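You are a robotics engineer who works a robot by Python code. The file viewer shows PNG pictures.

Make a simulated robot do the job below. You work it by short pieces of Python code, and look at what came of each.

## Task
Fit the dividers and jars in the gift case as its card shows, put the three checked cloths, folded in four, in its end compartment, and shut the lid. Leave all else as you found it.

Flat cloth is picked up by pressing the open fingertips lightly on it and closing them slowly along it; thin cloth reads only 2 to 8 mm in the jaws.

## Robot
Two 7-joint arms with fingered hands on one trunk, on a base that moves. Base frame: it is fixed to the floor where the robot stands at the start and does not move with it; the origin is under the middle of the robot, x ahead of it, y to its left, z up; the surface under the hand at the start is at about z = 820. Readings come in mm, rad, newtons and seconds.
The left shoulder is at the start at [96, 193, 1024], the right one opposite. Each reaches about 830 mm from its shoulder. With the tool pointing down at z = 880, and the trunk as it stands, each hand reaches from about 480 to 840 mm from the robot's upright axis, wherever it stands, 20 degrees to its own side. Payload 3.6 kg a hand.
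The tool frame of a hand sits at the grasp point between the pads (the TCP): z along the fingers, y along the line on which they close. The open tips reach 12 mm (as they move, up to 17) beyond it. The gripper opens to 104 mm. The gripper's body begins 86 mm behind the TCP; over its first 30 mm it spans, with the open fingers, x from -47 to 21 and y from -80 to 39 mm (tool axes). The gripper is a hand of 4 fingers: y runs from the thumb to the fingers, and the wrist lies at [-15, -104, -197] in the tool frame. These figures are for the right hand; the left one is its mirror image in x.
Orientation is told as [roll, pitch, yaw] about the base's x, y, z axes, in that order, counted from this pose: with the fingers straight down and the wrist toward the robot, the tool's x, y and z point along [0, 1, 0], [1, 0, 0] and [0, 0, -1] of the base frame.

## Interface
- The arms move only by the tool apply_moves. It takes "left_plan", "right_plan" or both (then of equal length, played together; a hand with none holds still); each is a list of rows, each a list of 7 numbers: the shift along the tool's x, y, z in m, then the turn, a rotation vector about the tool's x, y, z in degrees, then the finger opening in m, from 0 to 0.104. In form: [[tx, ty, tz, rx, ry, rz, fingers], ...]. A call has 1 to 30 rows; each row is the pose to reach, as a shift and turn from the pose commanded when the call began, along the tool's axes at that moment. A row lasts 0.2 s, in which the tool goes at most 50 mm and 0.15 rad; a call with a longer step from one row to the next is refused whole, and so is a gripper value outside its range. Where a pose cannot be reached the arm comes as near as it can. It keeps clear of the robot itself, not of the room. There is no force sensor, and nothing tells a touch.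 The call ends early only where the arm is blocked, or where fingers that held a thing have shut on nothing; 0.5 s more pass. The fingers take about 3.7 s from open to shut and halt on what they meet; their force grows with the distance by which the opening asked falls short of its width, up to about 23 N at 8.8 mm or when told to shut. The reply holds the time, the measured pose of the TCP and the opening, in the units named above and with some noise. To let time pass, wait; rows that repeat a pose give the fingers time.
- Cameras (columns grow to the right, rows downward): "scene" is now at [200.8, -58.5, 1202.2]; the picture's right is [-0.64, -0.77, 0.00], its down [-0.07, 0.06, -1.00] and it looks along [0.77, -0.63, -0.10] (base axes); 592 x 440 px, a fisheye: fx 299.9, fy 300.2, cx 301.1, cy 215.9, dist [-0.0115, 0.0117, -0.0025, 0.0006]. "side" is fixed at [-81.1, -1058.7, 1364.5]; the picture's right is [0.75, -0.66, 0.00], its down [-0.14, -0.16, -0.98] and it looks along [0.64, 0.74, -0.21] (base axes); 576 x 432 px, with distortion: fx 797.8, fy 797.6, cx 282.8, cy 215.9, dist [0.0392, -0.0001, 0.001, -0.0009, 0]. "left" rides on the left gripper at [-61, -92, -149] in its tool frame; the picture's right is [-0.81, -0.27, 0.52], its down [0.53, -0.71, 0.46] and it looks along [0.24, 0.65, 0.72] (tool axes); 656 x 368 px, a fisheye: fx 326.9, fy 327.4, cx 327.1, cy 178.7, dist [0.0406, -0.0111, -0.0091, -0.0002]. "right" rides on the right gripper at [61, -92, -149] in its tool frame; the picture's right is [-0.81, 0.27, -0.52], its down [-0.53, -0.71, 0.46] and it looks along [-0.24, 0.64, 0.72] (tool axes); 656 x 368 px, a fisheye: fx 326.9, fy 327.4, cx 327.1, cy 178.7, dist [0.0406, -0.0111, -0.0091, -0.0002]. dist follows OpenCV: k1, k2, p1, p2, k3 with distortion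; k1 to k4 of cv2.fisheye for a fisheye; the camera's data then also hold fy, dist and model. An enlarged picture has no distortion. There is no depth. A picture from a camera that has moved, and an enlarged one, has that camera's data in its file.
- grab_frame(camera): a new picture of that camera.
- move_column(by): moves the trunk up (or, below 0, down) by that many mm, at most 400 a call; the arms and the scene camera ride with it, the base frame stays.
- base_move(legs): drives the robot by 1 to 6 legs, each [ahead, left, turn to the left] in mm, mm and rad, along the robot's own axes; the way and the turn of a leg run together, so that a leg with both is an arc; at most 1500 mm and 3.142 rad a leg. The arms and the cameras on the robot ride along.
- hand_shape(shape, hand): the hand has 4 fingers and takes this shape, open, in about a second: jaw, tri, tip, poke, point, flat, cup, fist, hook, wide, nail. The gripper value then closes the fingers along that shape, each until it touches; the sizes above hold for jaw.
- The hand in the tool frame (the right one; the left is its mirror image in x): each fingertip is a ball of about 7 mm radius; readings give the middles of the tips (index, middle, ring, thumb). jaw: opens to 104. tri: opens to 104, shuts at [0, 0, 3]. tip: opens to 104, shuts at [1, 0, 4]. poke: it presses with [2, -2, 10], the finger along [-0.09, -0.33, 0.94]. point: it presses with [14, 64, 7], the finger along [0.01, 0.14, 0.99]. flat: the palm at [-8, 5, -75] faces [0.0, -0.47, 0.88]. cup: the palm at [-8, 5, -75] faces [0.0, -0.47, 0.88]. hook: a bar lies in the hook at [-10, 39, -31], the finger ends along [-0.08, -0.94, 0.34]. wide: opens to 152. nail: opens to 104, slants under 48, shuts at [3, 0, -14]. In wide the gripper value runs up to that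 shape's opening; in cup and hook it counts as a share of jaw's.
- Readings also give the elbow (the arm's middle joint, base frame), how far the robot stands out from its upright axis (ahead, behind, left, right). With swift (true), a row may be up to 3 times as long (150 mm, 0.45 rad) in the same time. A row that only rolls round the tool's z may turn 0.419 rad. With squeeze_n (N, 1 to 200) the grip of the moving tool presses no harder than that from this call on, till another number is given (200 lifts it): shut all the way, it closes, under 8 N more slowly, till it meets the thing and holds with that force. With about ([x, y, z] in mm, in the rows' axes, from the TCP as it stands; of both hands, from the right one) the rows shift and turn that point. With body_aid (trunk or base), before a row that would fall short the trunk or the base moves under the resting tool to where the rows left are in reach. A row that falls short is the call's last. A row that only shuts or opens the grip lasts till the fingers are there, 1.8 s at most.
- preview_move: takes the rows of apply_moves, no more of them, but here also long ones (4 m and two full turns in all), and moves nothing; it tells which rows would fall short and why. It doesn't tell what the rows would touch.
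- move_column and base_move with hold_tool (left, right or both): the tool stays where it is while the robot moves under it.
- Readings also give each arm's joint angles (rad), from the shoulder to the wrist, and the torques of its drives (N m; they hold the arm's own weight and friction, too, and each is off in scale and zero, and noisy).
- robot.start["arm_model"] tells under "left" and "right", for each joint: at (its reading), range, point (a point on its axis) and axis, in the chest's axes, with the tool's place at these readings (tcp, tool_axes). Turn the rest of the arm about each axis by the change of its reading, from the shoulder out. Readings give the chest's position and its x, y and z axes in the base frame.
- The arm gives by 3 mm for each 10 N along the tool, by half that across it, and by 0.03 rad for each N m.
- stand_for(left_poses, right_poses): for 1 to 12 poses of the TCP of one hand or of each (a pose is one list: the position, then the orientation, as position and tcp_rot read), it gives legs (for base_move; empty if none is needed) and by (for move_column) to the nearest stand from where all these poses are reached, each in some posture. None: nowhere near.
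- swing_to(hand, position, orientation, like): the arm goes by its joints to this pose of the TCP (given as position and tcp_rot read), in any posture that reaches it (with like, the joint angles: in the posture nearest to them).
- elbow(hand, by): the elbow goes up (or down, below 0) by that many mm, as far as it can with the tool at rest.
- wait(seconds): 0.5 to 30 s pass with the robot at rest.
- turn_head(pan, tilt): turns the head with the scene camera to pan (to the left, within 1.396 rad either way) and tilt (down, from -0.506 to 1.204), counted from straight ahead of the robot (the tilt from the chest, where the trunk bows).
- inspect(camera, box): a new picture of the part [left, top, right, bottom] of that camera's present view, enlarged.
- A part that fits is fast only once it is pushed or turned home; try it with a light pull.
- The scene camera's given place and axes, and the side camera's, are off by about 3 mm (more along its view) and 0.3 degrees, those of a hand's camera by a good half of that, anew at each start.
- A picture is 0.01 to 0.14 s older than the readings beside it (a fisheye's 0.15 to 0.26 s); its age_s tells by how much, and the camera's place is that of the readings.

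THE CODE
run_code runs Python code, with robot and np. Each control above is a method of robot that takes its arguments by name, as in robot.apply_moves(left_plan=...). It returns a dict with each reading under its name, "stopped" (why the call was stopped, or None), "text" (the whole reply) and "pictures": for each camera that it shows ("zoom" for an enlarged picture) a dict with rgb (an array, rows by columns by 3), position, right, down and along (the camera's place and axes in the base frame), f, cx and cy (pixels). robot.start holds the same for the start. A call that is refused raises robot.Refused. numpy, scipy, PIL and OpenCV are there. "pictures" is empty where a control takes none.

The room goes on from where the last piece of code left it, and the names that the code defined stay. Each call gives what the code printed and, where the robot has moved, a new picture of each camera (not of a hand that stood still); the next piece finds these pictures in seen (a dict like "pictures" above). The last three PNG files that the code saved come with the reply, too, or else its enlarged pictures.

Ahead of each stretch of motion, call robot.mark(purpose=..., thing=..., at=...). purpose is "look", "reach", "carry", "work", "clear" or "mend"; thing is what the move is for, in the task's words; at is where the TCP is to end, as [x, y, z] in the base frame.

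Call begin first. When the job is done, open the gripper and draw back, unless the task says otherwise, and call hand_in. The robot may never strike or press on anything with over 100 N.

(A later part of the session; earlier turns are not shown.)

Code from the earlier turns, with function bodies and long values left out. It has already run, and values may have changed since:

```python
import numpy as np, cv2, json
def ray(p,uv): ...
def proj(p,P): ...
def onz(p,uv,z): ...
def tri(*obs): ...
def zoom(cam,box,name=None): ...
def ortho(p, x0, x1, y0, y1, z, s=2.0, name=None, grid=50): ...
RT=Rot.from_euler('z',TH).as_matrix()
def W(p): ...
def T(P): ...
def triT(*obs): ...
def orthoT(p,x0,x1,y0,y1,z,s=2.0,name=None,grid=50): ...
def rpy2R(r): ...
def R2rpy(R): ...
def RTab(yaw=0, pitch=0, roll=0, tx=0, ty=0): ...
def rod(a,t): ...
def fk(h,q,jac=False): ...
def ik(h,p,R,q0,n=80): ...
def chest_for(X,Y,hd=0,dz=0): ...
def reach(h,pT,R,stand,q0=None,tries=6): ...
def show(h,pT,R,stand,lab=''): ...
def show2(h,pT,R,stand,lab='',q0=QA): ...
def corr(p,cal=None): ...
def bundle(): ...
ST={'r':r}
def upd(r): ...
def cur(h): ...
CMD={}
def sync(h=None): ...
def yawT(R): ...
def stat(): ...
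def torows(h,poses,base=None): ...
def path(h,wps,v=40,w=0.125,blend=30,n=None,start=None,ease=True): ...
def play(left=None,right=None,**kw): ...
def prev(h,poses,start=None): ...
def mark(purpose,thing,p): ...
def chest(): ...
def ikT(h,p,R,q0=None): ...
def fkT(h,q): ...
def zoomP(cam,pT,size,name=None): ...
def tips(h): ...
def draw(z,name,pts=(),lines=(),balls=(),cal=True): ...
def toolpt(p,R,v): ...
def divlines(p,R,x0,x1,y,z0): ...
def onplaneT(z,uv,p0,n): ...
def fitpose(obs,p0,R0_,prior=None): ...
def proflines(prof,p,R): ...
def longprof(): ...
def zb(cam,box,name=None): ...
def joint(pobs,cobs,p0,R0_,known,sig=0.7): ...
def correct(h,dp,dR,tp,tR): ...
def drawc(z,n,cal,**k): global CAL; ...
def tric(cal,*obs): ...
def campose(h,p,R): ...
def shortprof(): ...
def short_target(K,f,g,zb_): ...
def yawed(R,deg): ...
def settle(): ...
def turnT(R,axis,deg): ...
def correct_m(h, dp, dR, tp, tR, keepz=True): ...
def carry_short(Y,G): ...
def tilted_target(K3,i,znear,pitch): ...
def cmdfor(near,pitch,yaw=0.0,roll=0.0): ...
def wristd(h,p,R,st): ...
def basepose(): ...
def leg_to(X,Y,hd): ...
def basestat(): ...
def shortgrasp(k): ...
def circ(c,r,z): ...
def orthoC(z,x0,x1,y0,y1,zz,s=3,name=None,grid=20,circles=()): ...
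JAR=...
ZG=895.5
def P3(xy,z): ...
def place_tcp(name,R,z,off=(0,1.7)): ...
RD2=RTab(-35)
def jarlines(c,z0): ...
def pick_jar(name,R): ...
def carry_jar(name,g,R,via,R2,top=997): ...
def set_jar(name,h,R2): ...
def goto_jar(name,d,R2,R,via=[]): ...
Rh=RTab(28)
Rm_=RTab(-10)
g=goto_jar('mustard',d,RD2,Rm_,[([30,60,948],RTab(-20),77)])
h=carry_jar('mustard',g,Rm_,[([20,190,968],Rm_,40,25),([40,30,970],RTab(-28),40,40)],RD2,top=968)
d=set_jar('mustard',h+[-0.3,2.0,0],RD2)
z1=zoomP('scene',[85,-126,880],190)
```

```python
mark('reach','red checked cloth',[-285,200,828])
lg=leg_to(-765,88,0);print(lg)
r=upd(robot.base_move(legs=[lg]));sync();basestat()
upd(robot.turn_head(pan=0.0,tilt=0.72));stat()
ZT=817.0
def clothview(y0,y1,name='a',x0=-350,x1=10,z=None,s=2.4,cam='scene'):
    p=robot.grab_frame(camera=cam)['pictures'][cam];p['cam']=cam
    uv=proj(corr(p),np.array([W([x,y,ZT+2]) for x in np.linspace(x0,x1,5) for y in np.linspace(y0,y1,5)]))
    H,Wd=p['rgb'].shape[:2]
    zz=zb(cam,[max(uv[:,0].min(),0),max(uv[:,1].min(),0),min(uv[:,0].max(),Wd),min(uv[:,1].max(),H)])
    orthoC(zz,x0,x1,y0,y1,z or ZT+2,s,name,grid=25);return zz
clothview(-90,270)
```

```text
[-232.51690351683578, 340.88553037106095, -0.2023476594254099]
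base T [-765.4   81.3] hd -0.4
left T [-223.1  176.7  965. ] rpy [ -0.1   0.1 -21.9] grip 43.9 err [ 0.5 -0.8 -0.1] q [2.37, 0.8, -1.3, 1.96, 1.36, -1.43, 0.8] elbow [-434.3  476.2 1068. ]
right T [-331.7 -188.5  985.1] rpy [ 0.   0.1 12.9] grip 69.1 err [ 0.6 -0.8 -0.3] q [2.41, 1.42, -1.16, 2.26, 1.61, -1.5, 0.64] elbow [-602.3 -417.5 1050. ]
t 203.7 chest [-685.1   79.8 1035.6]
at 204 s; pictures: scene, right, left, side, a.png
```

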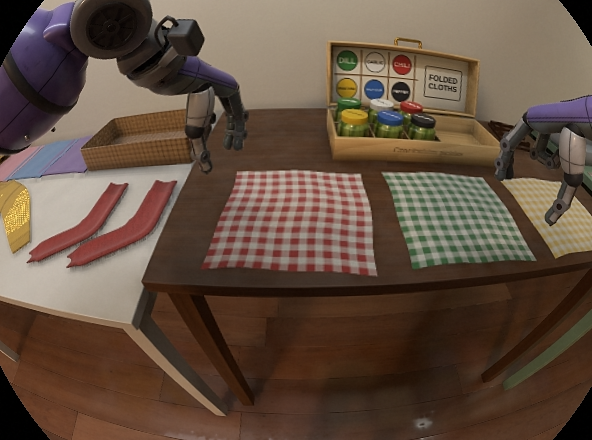

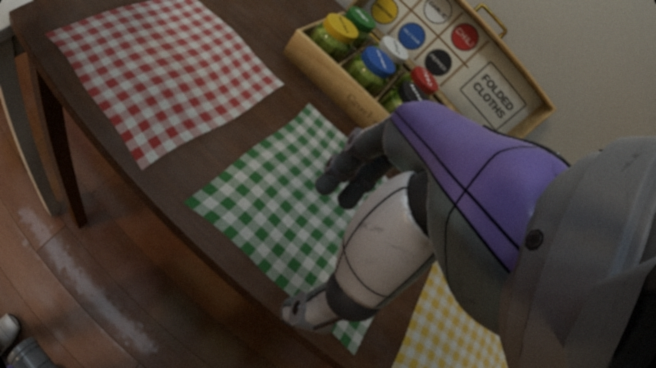

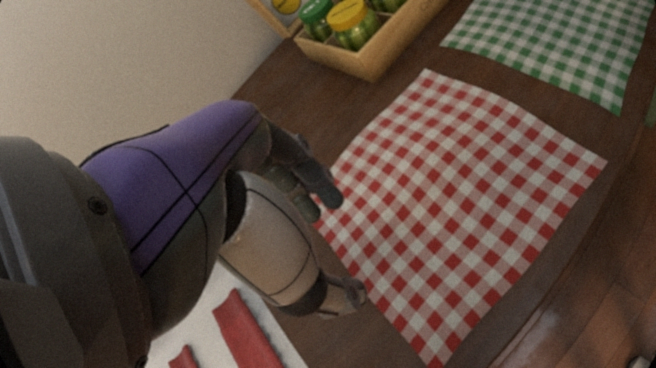

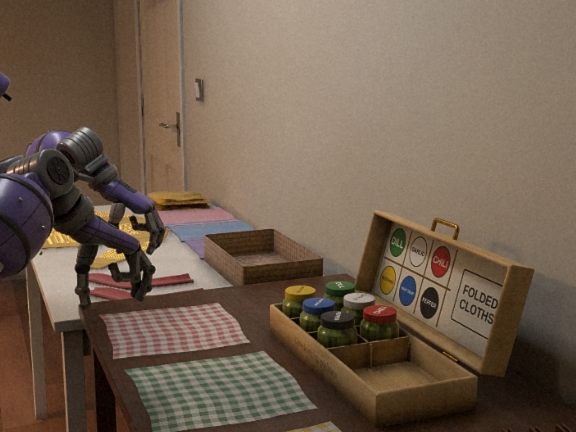

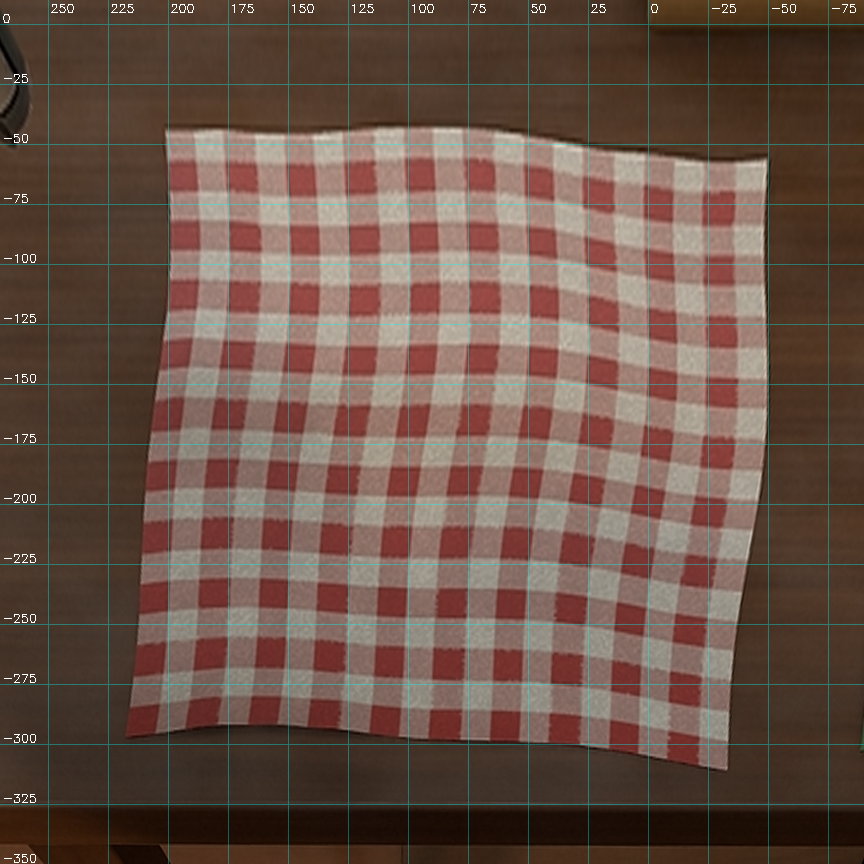

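```python
RF=RTab(-3,tx=1.2)
gl=np.array([-267,197,827.5]);gr=np.array([-279.5,-16,827.5])
mark('reach','red checked cloth',gl)
pr=path('right',[(gr+[0,0,45],RF,34),(gr+[0,0,10],RF,34,20),(gr,RF,34,5)],v=35)
pl=path('left',[(gl+[0,0,45],RF,34),(gl+[0,0,10],RF,34,20),(gl,RF,34,5)],v=22,n=len(pr))
r=play(left=pl,right=pr);settle();stat();print(r['left_fingertips'],r['right_fingertips'])
z1=zoomP('left',gl-[0,0,8],130);draw(z1,'a',balls=tips('left'))
z2=zoomP('right',gr-[0,0,8],130);draw(z2,'b',balls=tips('right'))
z3=zoomP('side',gr-[0,0,0],60);draw(z3,'c')
```

```text
left T [-265.7  196.   832.1] rpy [-0.2  0.5 -3. ] grip 33.4 err [ 1.3 -1.   4.6] q [2.15, 0.89, -1.48, 2.27, 0.95, -1.48, 1.35] elbow [-447.2  495.  1014. ]
right T [-277.9  -16.3  832.2] rpy [ 0.   0.5 -3.1] grip 34.0 err [ 1.6 -0.3  4.7] q [2.15, 0.77, -1.48, 2.28, 0.93, -1.62, 1.52] elbow [-427.8 -310.9 1011. ]
t 206.8 chest [-686.1   79.7 1035.4]
[[-8.7, 24.1, 4.2], [9.3, 22.7, 4.1], [24.9, -6.8, -55.3], [0.1, -24.7, 2.9]] [[8.0, 24.0, 3.4], [-9.5, 24.3, 2.9], [-24.9, -6.6, -55.4], [-0.3, -24.5, 3.5]]
at 207 s; pictures: scene, right, left, side, a.png, b.png, c.png
```

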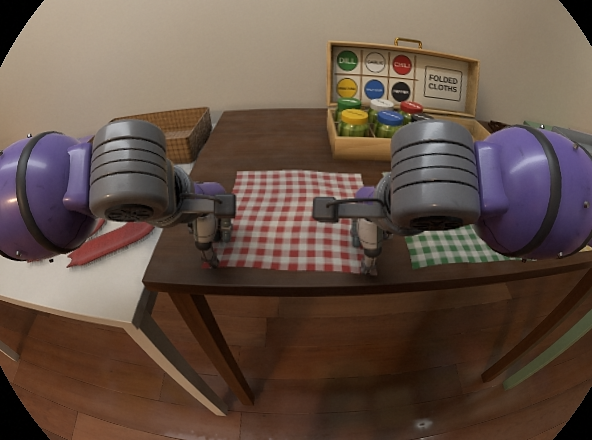

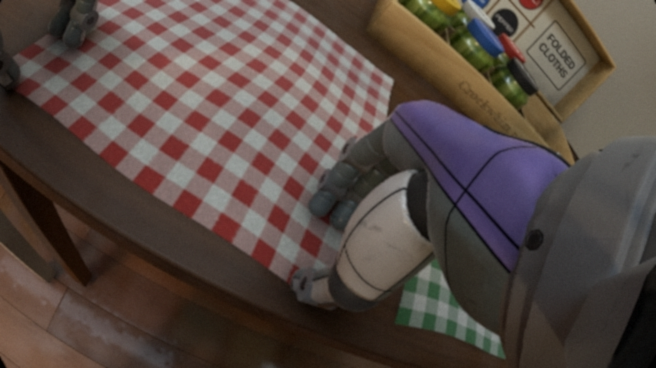

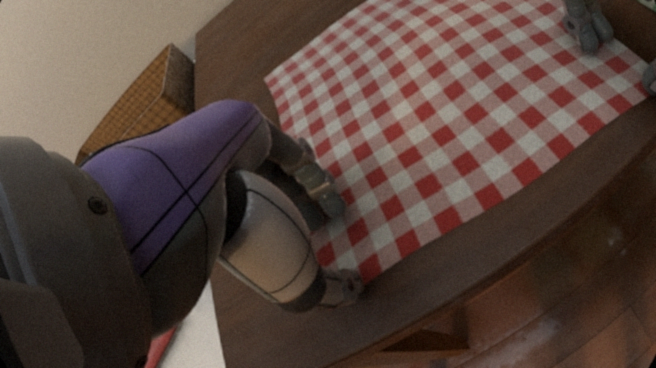

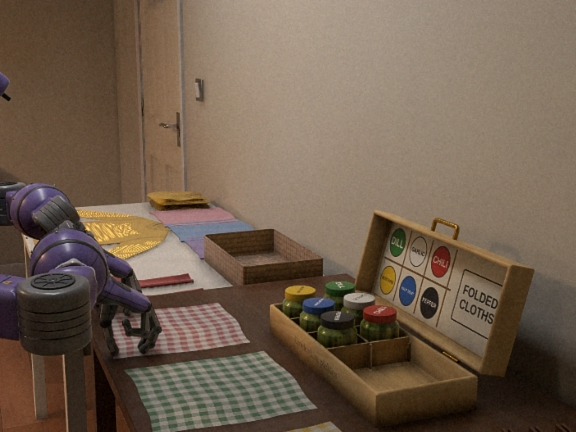

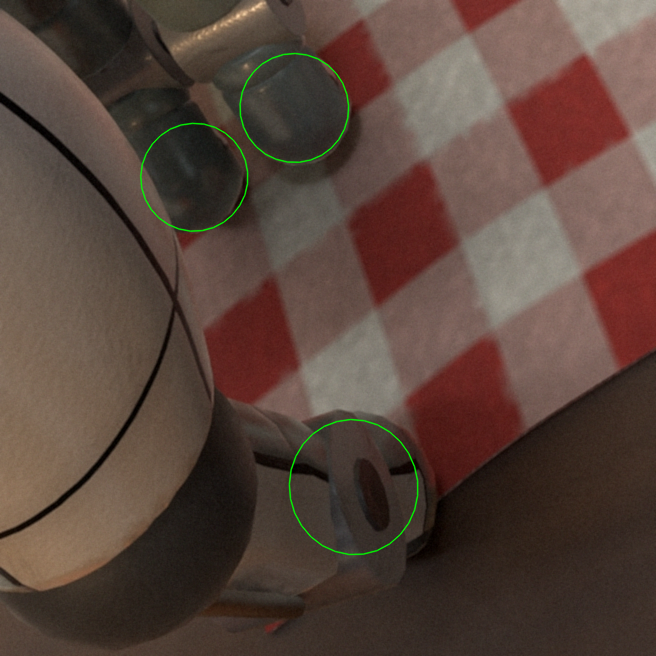

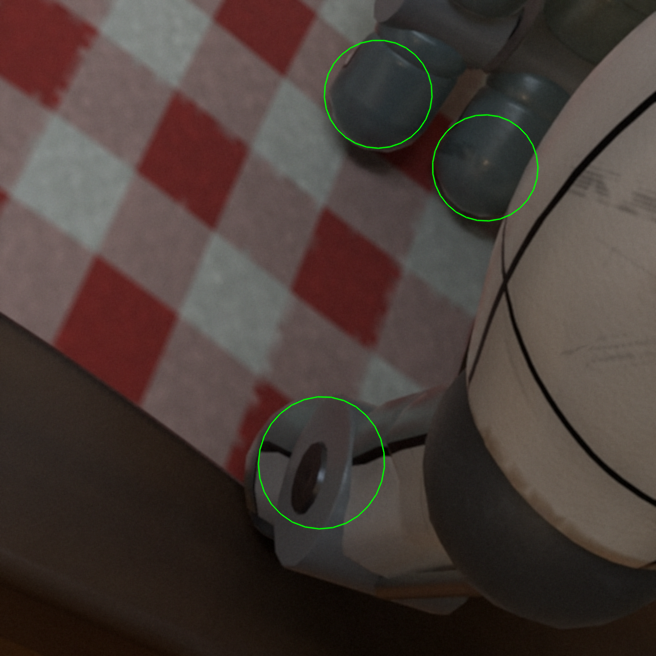

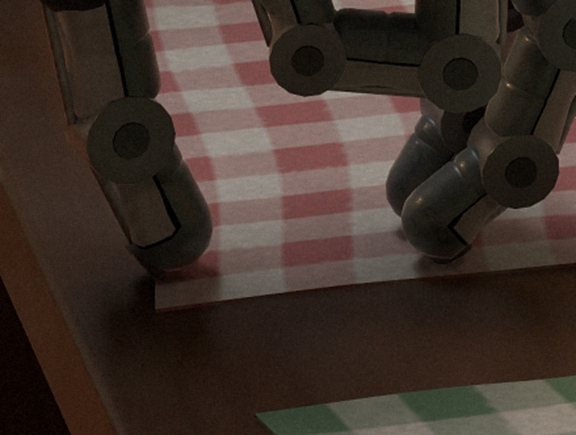

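```python
ZC=830.3
gl[2]=gr[2]=ZC
mark('work','red checked cloth',gl+[20,0,35])
ops=[34,29,24,19,14,8,0]
r=play(left=[(gl,RF,o) for o in ops],right=[(gr,RF,o) for o in ops],squeeze_n=12)
stat();print(r['left_fingertips'],r['right_fingertips'])
z3=zoomP('side',gr-[0,0,0],60);draw(z3,'c')
r=play(left=path('left',[(gl+[6,0,30],RF,0)],v=14),right=path('right',[(gr+[6,0,30],RF,0)],v=14));settle();stat()
z1=zoomP('left',gl+[6,0,15],200);draw(z1,'a')
z2=zoomP('side',gr+[20,50,15],130);draw(z2,'b')
```

```text
STOPPED: stopped in row 7 (left hand): the held thing left the tool; the commanded pose is now the measured one
left T [-266.   195.9  832.5] rpy [-0.1  1.2 -3.1] grip 0.0 err [0. 0. 0.] q [2.16, 0.89, -1.48, 2.27, 0.97, -1.48, 1.34] elbow [-446.   494.4 1014. ]
right T [-279.7  -16.7  832.7] rpy [-0.1  1.3 -3. ] grip 0.0 err [0. 0. 0.] q [2.15, 0.77, -1.47, 2.28, 0.95, -1.62, 1.52] elbow [-427.8 -310.9 1012. ]
t 211.3 chest [-685.2   79.7 1035.2]
Traceback (most recent call last):
  File "code110", line 6, in <module>
    r=play(left=[(gl,RF,o) for o in ops],right=[(gr,RF,o) for o in ops],squeeze_n=12)
  File "code16", line 54, in play
    sync();stat();raise RuntimeError('stopped')
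                  ^^^^^^^^^^^^^^^^^^^^^^^^^^^^^
RuntimeError: stopped
at 211 s; pictures: scene, right, left, side
```

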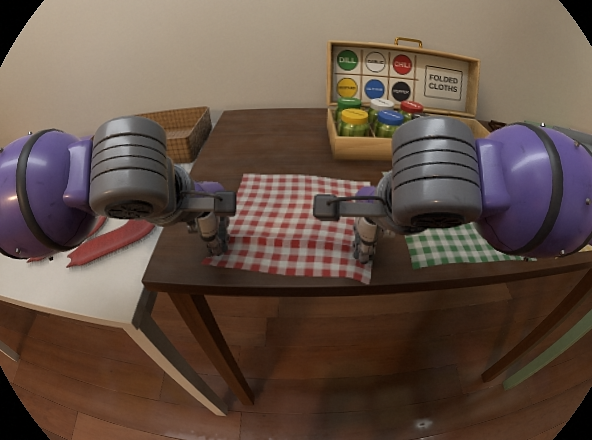

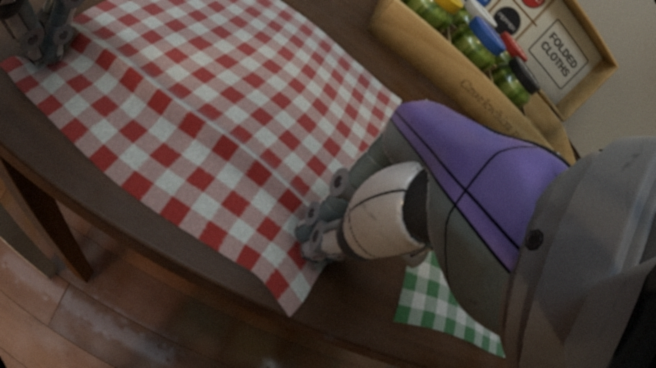

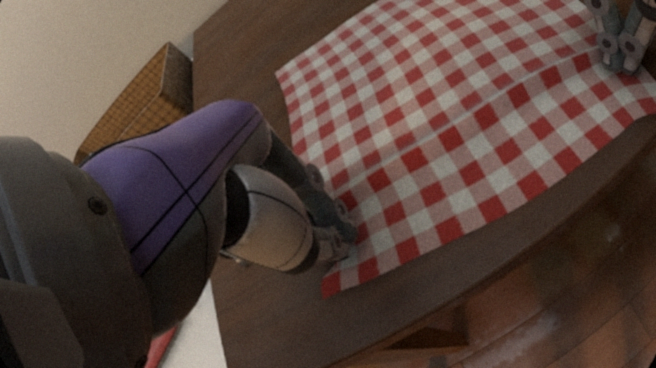

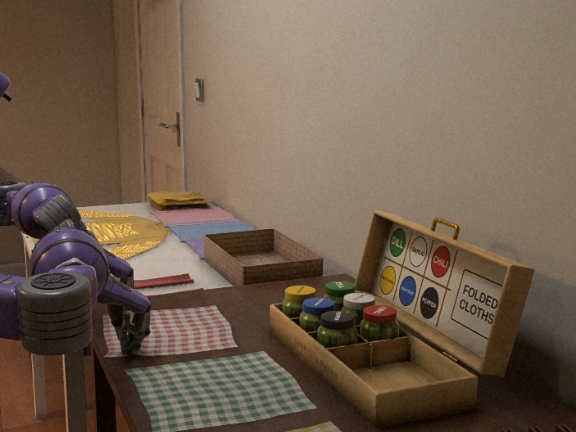

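```python
print(ST['r']['left_fingertips'],ST['r']['right_fingertips'])
z1=zoomP('left',gl-[0,0,8],130);draw(z1,'a')
z3=zoomP('side',gr-[0,0,0],60);draw(z3,'b')
clothview(-90,270,'c')
```

```text
[[-8.1, 4.1, 4.2], [9.6, 0.0, 3.3], [25.1, -7.2, -59.1], [0.8, -0.6, 2.9]] [[8.3, 2.1, 4.4], [-8.3, -1.1, 4.3], [-25.3, -5.3, -65.1], [1.9, -3.6, 4.2]]
at 212 s; pictures: a.png, b.png, c.png
```

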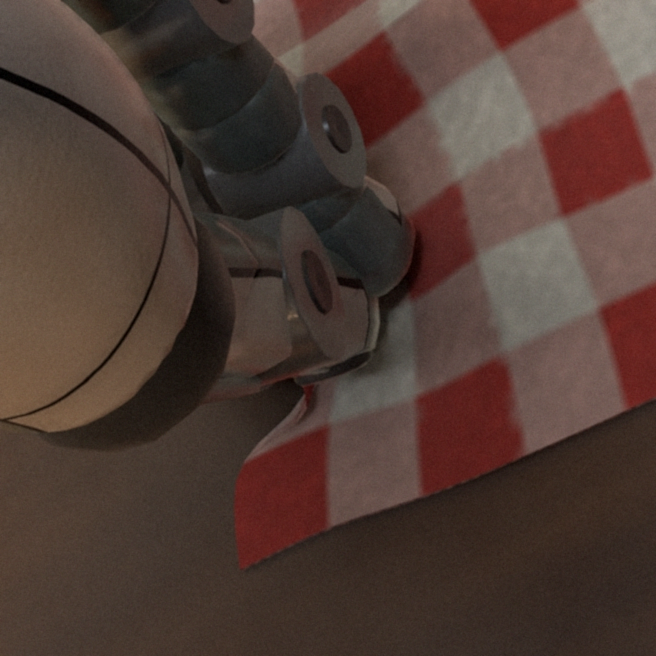

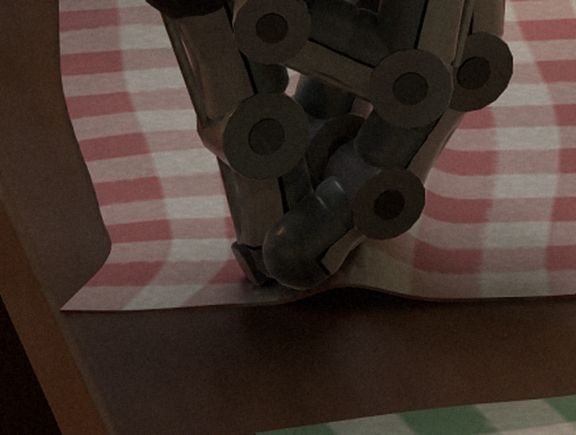

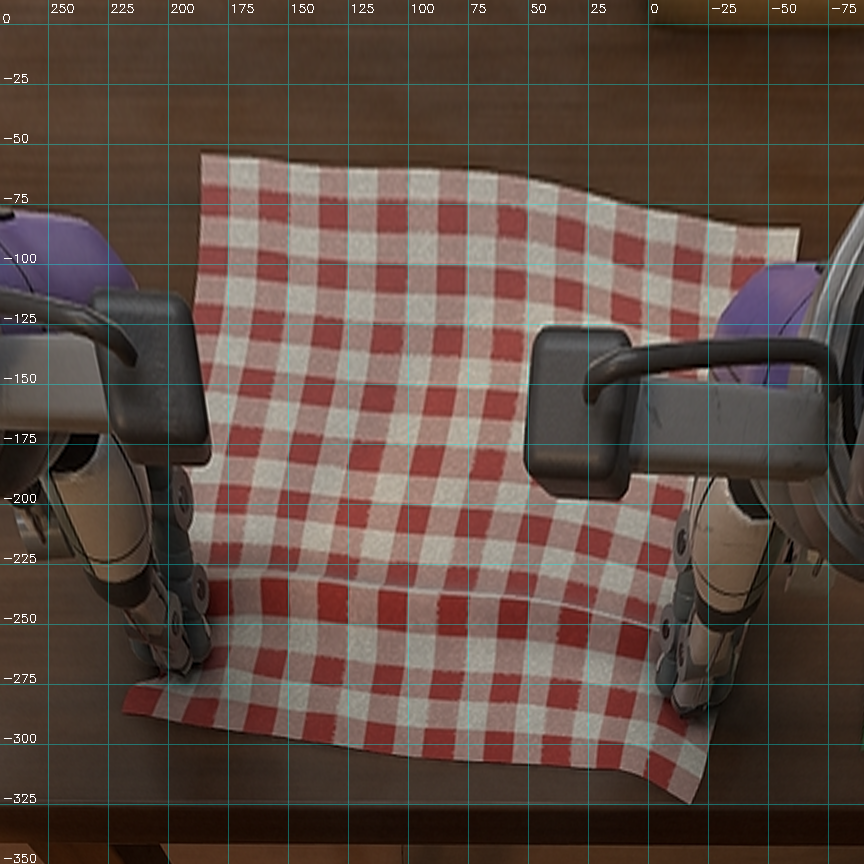

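```python
mark('mend','red checked cloth',gl+[0,0,40])
play(left=path('left',[(gl+[0,0,12],RF,20,10),(gl+[0,-5,50],RTab(-45),60)]),right=path('right',[(gr+[0,0,12],RF,20,10),(gr+[0,5,50],RTab(35),60)]))
upd(robot.hand_shape(shape='jaw',hand='left'));upd(robot.hand_shape(shape='jaw',hand='right'))
for h in CMD: CMD[h]=(*CMD[h][:2],104)
settle();stat()
clothview(-90,270,'a')
z3=zoomP('side',gr+[0,0,45],90);draw(z3,'b',balls=tips('right'))
```

```text
left T [-267.1  192.1  880. ] rpy [  0.1  -0.2 -45. ] grip 104.0 err [-0.1  0.1 -0.3] q [2.2, 1.02, -1.38, 2.14, 1.44, -1.12, 0.38] elbow [-477.7  521.4 1028. ]
right T [-278.6  -10.7  880. ] rpy [-0.2 -0.1 35. ] grip 98.9 err [ 0.9  0.3 -0.3] q [2.2, 0.93, -1.37, 2.22, 1.27, -1.23, 0.72] elbow [-462.7 -347.4 1028. ]
t 216.2 chest [-685.    79.8 1035.3]
at 216 s; pictures: scene, right, left, side, a.png, b.png
```

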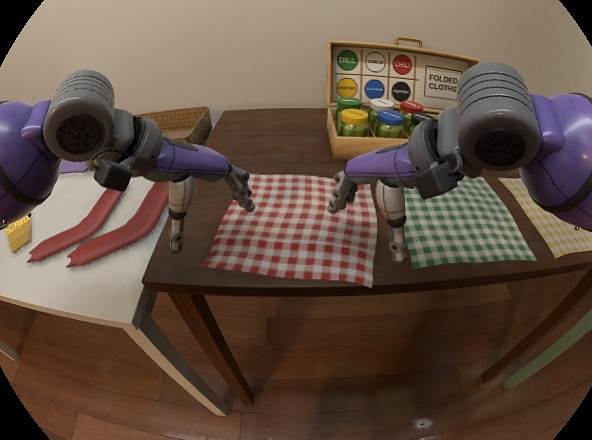

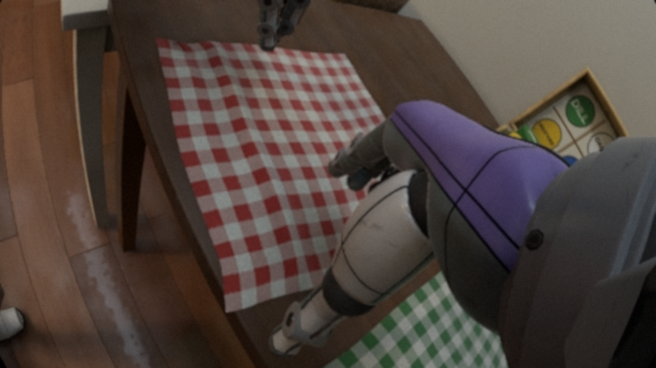

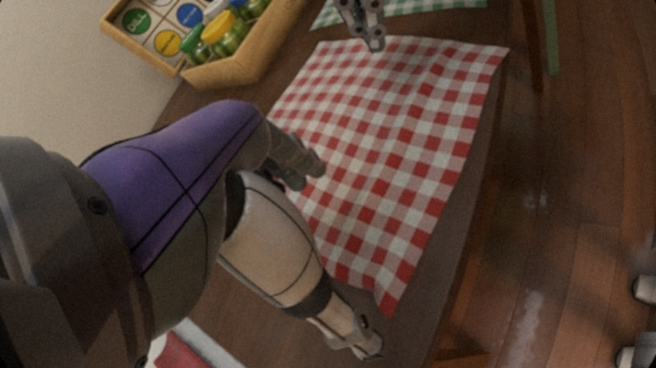

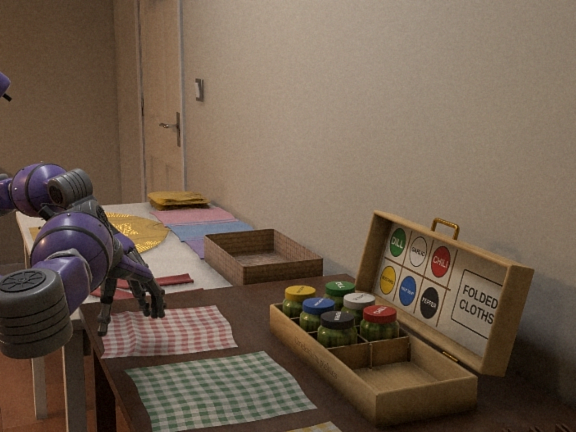

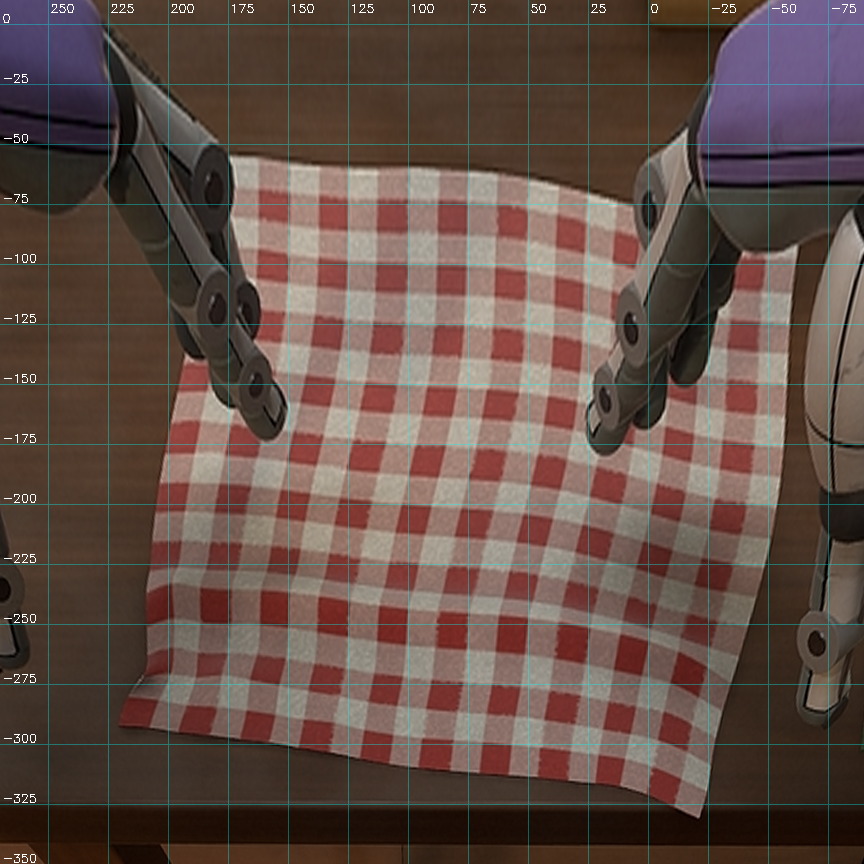

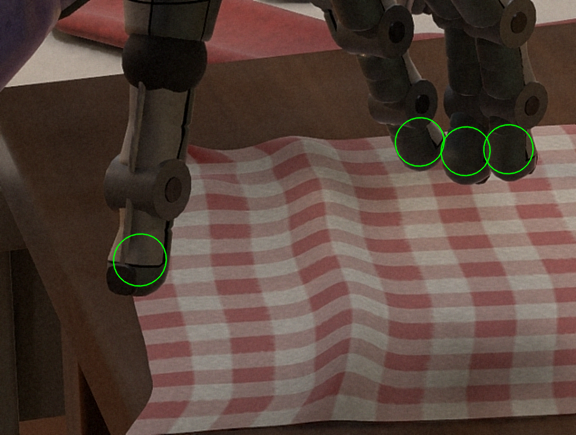

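```python
stat()
from PIL import Image
for cam,n in (('scene','a'),('side','b')):
    z=robot.grab_frame(camera=cam)['pictures'][cam]
    Image.fromarray(z['rgb']).resize((z['rgb'].shape[1]*2,z['rgb'].shape[0]*2),Image.LANCZOS).save(n+'.png')
clothview(-120,300,name='c')
```

```text
left T [-267.1  192.1  880. ] rpy [  0.1  -0.2 -45. ] grip 104.0 err [-0.1  0.1 -0.3] q [2.2, 1.02, -1.38, 2.14, 1.44, -1.12, 0.38] elbow [-477.7  521.4 1028. ]
right T [-278.6  -10.7  880. ] rpy [-0.2 -0.1 35. ] grip 98.9 err [ 0.9  0.3 -0.3] q [2.2, 0.93, -1.37, 2.22, 1.27, -1.23, 0.72] elbow [-462.7 -347.4 1028. ]
t 216.2 chest [-685.    79.8 1035.3]
at 216 s; pictures: a.png, b.png, c.png
```

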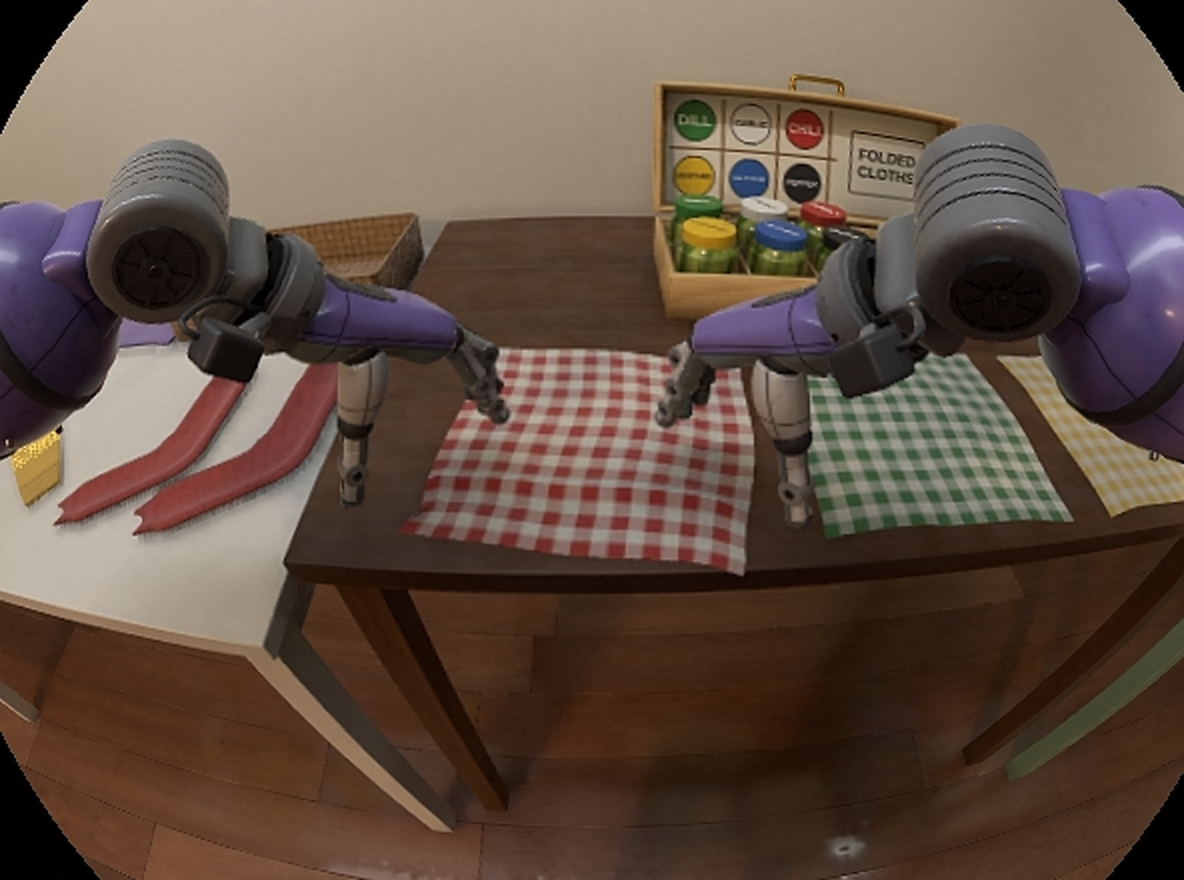

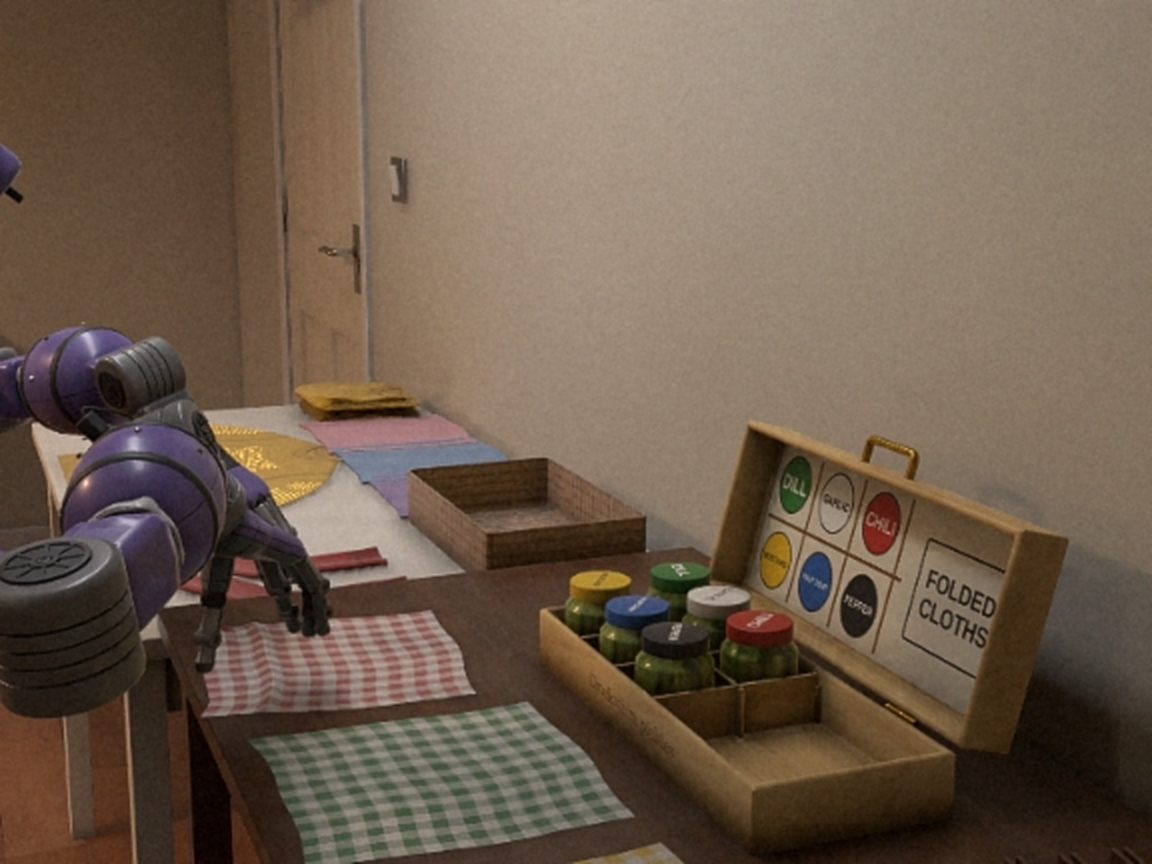

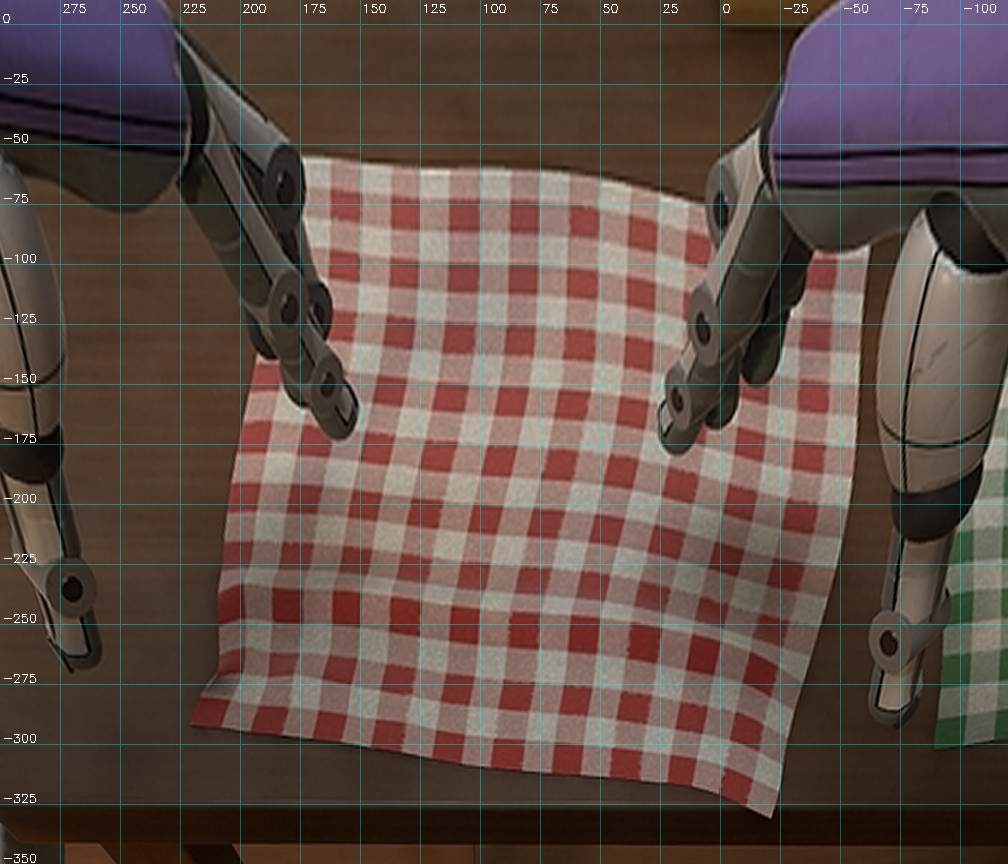

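```python
st=(-765,81,0)
for lab,h,p,R in [('pinch','left',[-179,170,831],RTab(-13)),('pinch','right',[-211,-21,831],RTab(-8)),
                  ('top','left',[-140,175,945],RTab(-3,tx=0)),('top','right',[-140,-19,945],RTab(3)),
                  ('lay','left',[-235,175,845],RTab(-3,-35)),('lay','right',[-235,-19,845],RTab(3,-35)),
                  ('p2','right',[-200,80,835],RTab(90)),('p2','left',[-200,80,835],RTab(-90))]:
    show2(h,p,R,st,lab); print('    z axis',np.round(RT.T@R[:,2],2),'wristd',round(wristd(h,p,R,st)))
L=path('left',[([-179,170,850],RTab(-13),60)]);Rr=path('right',[([-211,-21,850],RTab(-8),60)],n=len(L))
print(robot.preview_move(left_plan=torows('left',L),right_plan=torows('right',Rr))['text'])
print(robot.start['arm_model']['right'])
```

```text
pinch    left [-179, 170, 831] err 0.3 q [2.26, 0.73, -1.61, 1.9, 1.05, -1.19, 1.05] elbow [-418.3  461.1 1033.5]
    z axis [ 0.  0. -1.] wristd 398
pinch    right [-211, -21, 831] err 0.1 q [2.32, 0.71, -1.69, 2.04, 0.98, -1.44, 1.53] elbow [-414.8 -292.8 1048.9]
    z axis [ 0.  0. -1.] wristd 364
top      left [-140, 175, 945] err 0.0 q [2.47, 0.61, -1.55, 1.66, 1.25, -1.37, 1.03] elbow [-406.5  429.6 1093.3]
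    z axis [ 0.  0. -1.] wristd 449
top      right [-140, -19, 945] err 0.0 q [2.47, 0.63, -1.55, 1.66, 1.25, -1.37, 1.01] elbow [-408.7 -271.8 1092.2]
    z axis [ 0.  0. -1.] wristd 448
lay      left [-235, 175, 845] err 0.0 q [2.07, 0.84, -1.75, 2.45, 0.03, -1.55, 1.68] elbow [-442.8  487.   985.9]
    z axis [ 0.6 -0.  -0.8] wristd 260
lay      right [-235, -19, 845] err 0.0 q [2.06, 0.87, -1.75, 2.46, 0.03, -1.53, 1.67] elbow [-448.6 -330.8  985.3]
    z axis [ 0.6  0.  -0.8] wristd 258
p2       right [-200, 80, 835] err 0.1 q [2.07, 0.49, -1.32, 1.43, 1.82, -1.23, -0.7] elbow [-382.  -232.2  989.4]
    z axis [ 0.  0. -1.] wristd 492
p2       left [-200, 80, 835] err 0.1 q [2.07, 0.48, -1.32, 1.43, 1.82, -1.22, -0.69] elbow [-381.4  392.9  989.5]
    z axis [ 0.  0. -1.] wristd 492
every row is in reach
left fingertips at the last pose, as now bent (base frame): [[802.0, 252.0, 847.0], [812.0, 266.0, 846.0], [821.0, 279.0, 849.0], [705.0, 320.0, 848.0]]
right fingertips at the last pose, as now bent (base frame): [[717.0, 96.0, 847.0], [711.0, 81.0, 846.0], [704.0, 66.0, 850.0], [611.0, 145.0, 848.0]]
{'at': [0.87738, 2.14937, 0.55763, 1.94447, 2.08881, -1.45194, 0.6182], 'range': [[-1.15192, 2.96706], [-0.40143, 2.56563], [-2.56563, 2.56563], [0.03491, 2.51327], [-2.86234, 2.86234], [-2.00713, 2.00713], [-3.00197, 3.00197]], 'point': [[20.0, -124.6, 0.0], [20.0, -192.6, 0.0], [-19.4, -271.0, 32.7], [-105.3, -445.4, 136.3], [-83.1, -412.1, 224.3], [-16.3, -299.5, 369.9], [36.5, -299.5, 354.5]], 'axis': [[0.0, -1.0, 0.0], [-0.6391, 0.0, -0.7691], [-0.4205, -0.8373, 0.3495], [-0.8846, 0.464, 0.0472], [0.3412, 0.5749, 0.7437], [0.1618, -0.8152, 0.556], [0.9599, -0.0007, -0.2803]], 'slides': [False, False, False, False, False, False, False], 'tcp': [185.3, -284.6, 274.3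], 'tool_axes': [[0.0008, 1.0, 0.0003], [0.8016, -0.0008, 0.5979], [0.5979, -0.0002, -0.8016]]}
at 216 s; pictures: scene, side
```

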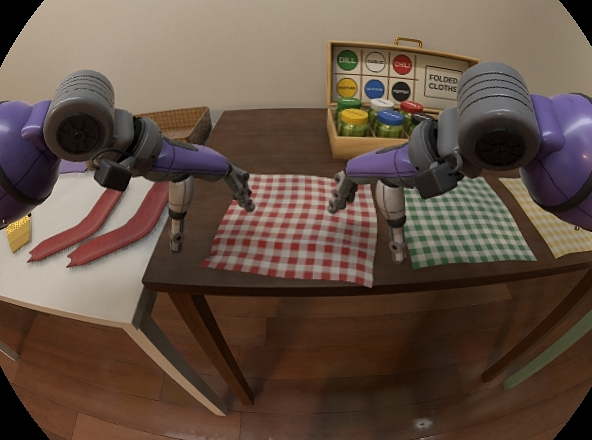

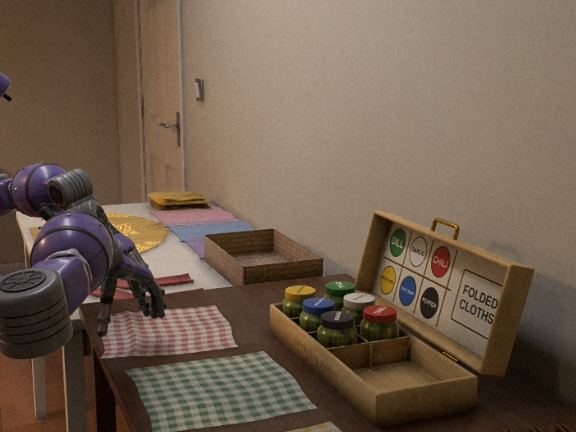

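```python
pl=np.array([-179,171.]);pr=np.array([-211,-21.]);Rl=RTab(-13);Rr_=RTab(-8)
mark('reach','red checked cloth',P3(pl,831))
L=path('left',[(P3(pl,862),Rl,64,30),(P3(pl,848),Rl,64,14)],n=8);Rr=path('right',[(P3(pr,862),Rr_,64,30),(P3(pr,848),Rr_,64,14)],n=8)
play(left=L,right=Rr,squeeze_n=12);settle();stat()
for h in('left','right'): print(h,np.round(ST['r'][h+'_fingertips'],1).tolist(),np.round(tips(h),1).tolist())
for cam,n in (('scene','a'),('left','b'),('right','c')):
    z=robot.grab_frame(camera=cam)['pictures'][cam]
    Image.fromarray(z['rgb']).resize((z['rgb'].shape[1]*2,z['rgb'].shape[0]*2),Image.LANCZOS).save(n+'.png')
```

```text
left T [-179.1  171.   848. ] rpy [  0.3   0.  -13.2] grip 64.3 err [-0.1  0.   0. ] q [2.18, 0.74, -1.47, 1.91, 1.05, -1.28, 0.99] elbow [-417.3  461.  1020. ]
right T [-210.2  -20.9  848.1] rpy [ 0.1  0.  -8.1] grip 64.3 err [0.8 0.1 0.1] q [2.18, 0.7, -1.46, 2.03, 0.95, -1.58, 1.43] elbow [-414.2 -292.3 1018. ]
t 218.8 chest [-685.1   79.8 1035.4]
left [[-6.0, 38.2, 3.9], [11.3, 39.6, 4.1], [26.6, 39.5, 1.2], [-0.1, -40.2, 2.6]] [[-143.3, 156.5, 844.1], [-138.0, 173.0, 844.0], [-134.6, 187.9, 846.9], [-218.2, 180.1, 845.4]]
right [[6.1, 38.7, 3.8], [-10.5, 38.9, 3.6], [-27.3, 39.4, 0.3], [-0.8, -40.4, 2.8]] [[-171.0, -20.3, 844.3], [-173.2, -36.7, 844.5], [-175.1, -53.4, 847.7], [-250.3, -16.0, 845.3]]
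at 219 s; pictures: scene, right, left, side, a.png, b.png, c.png
```

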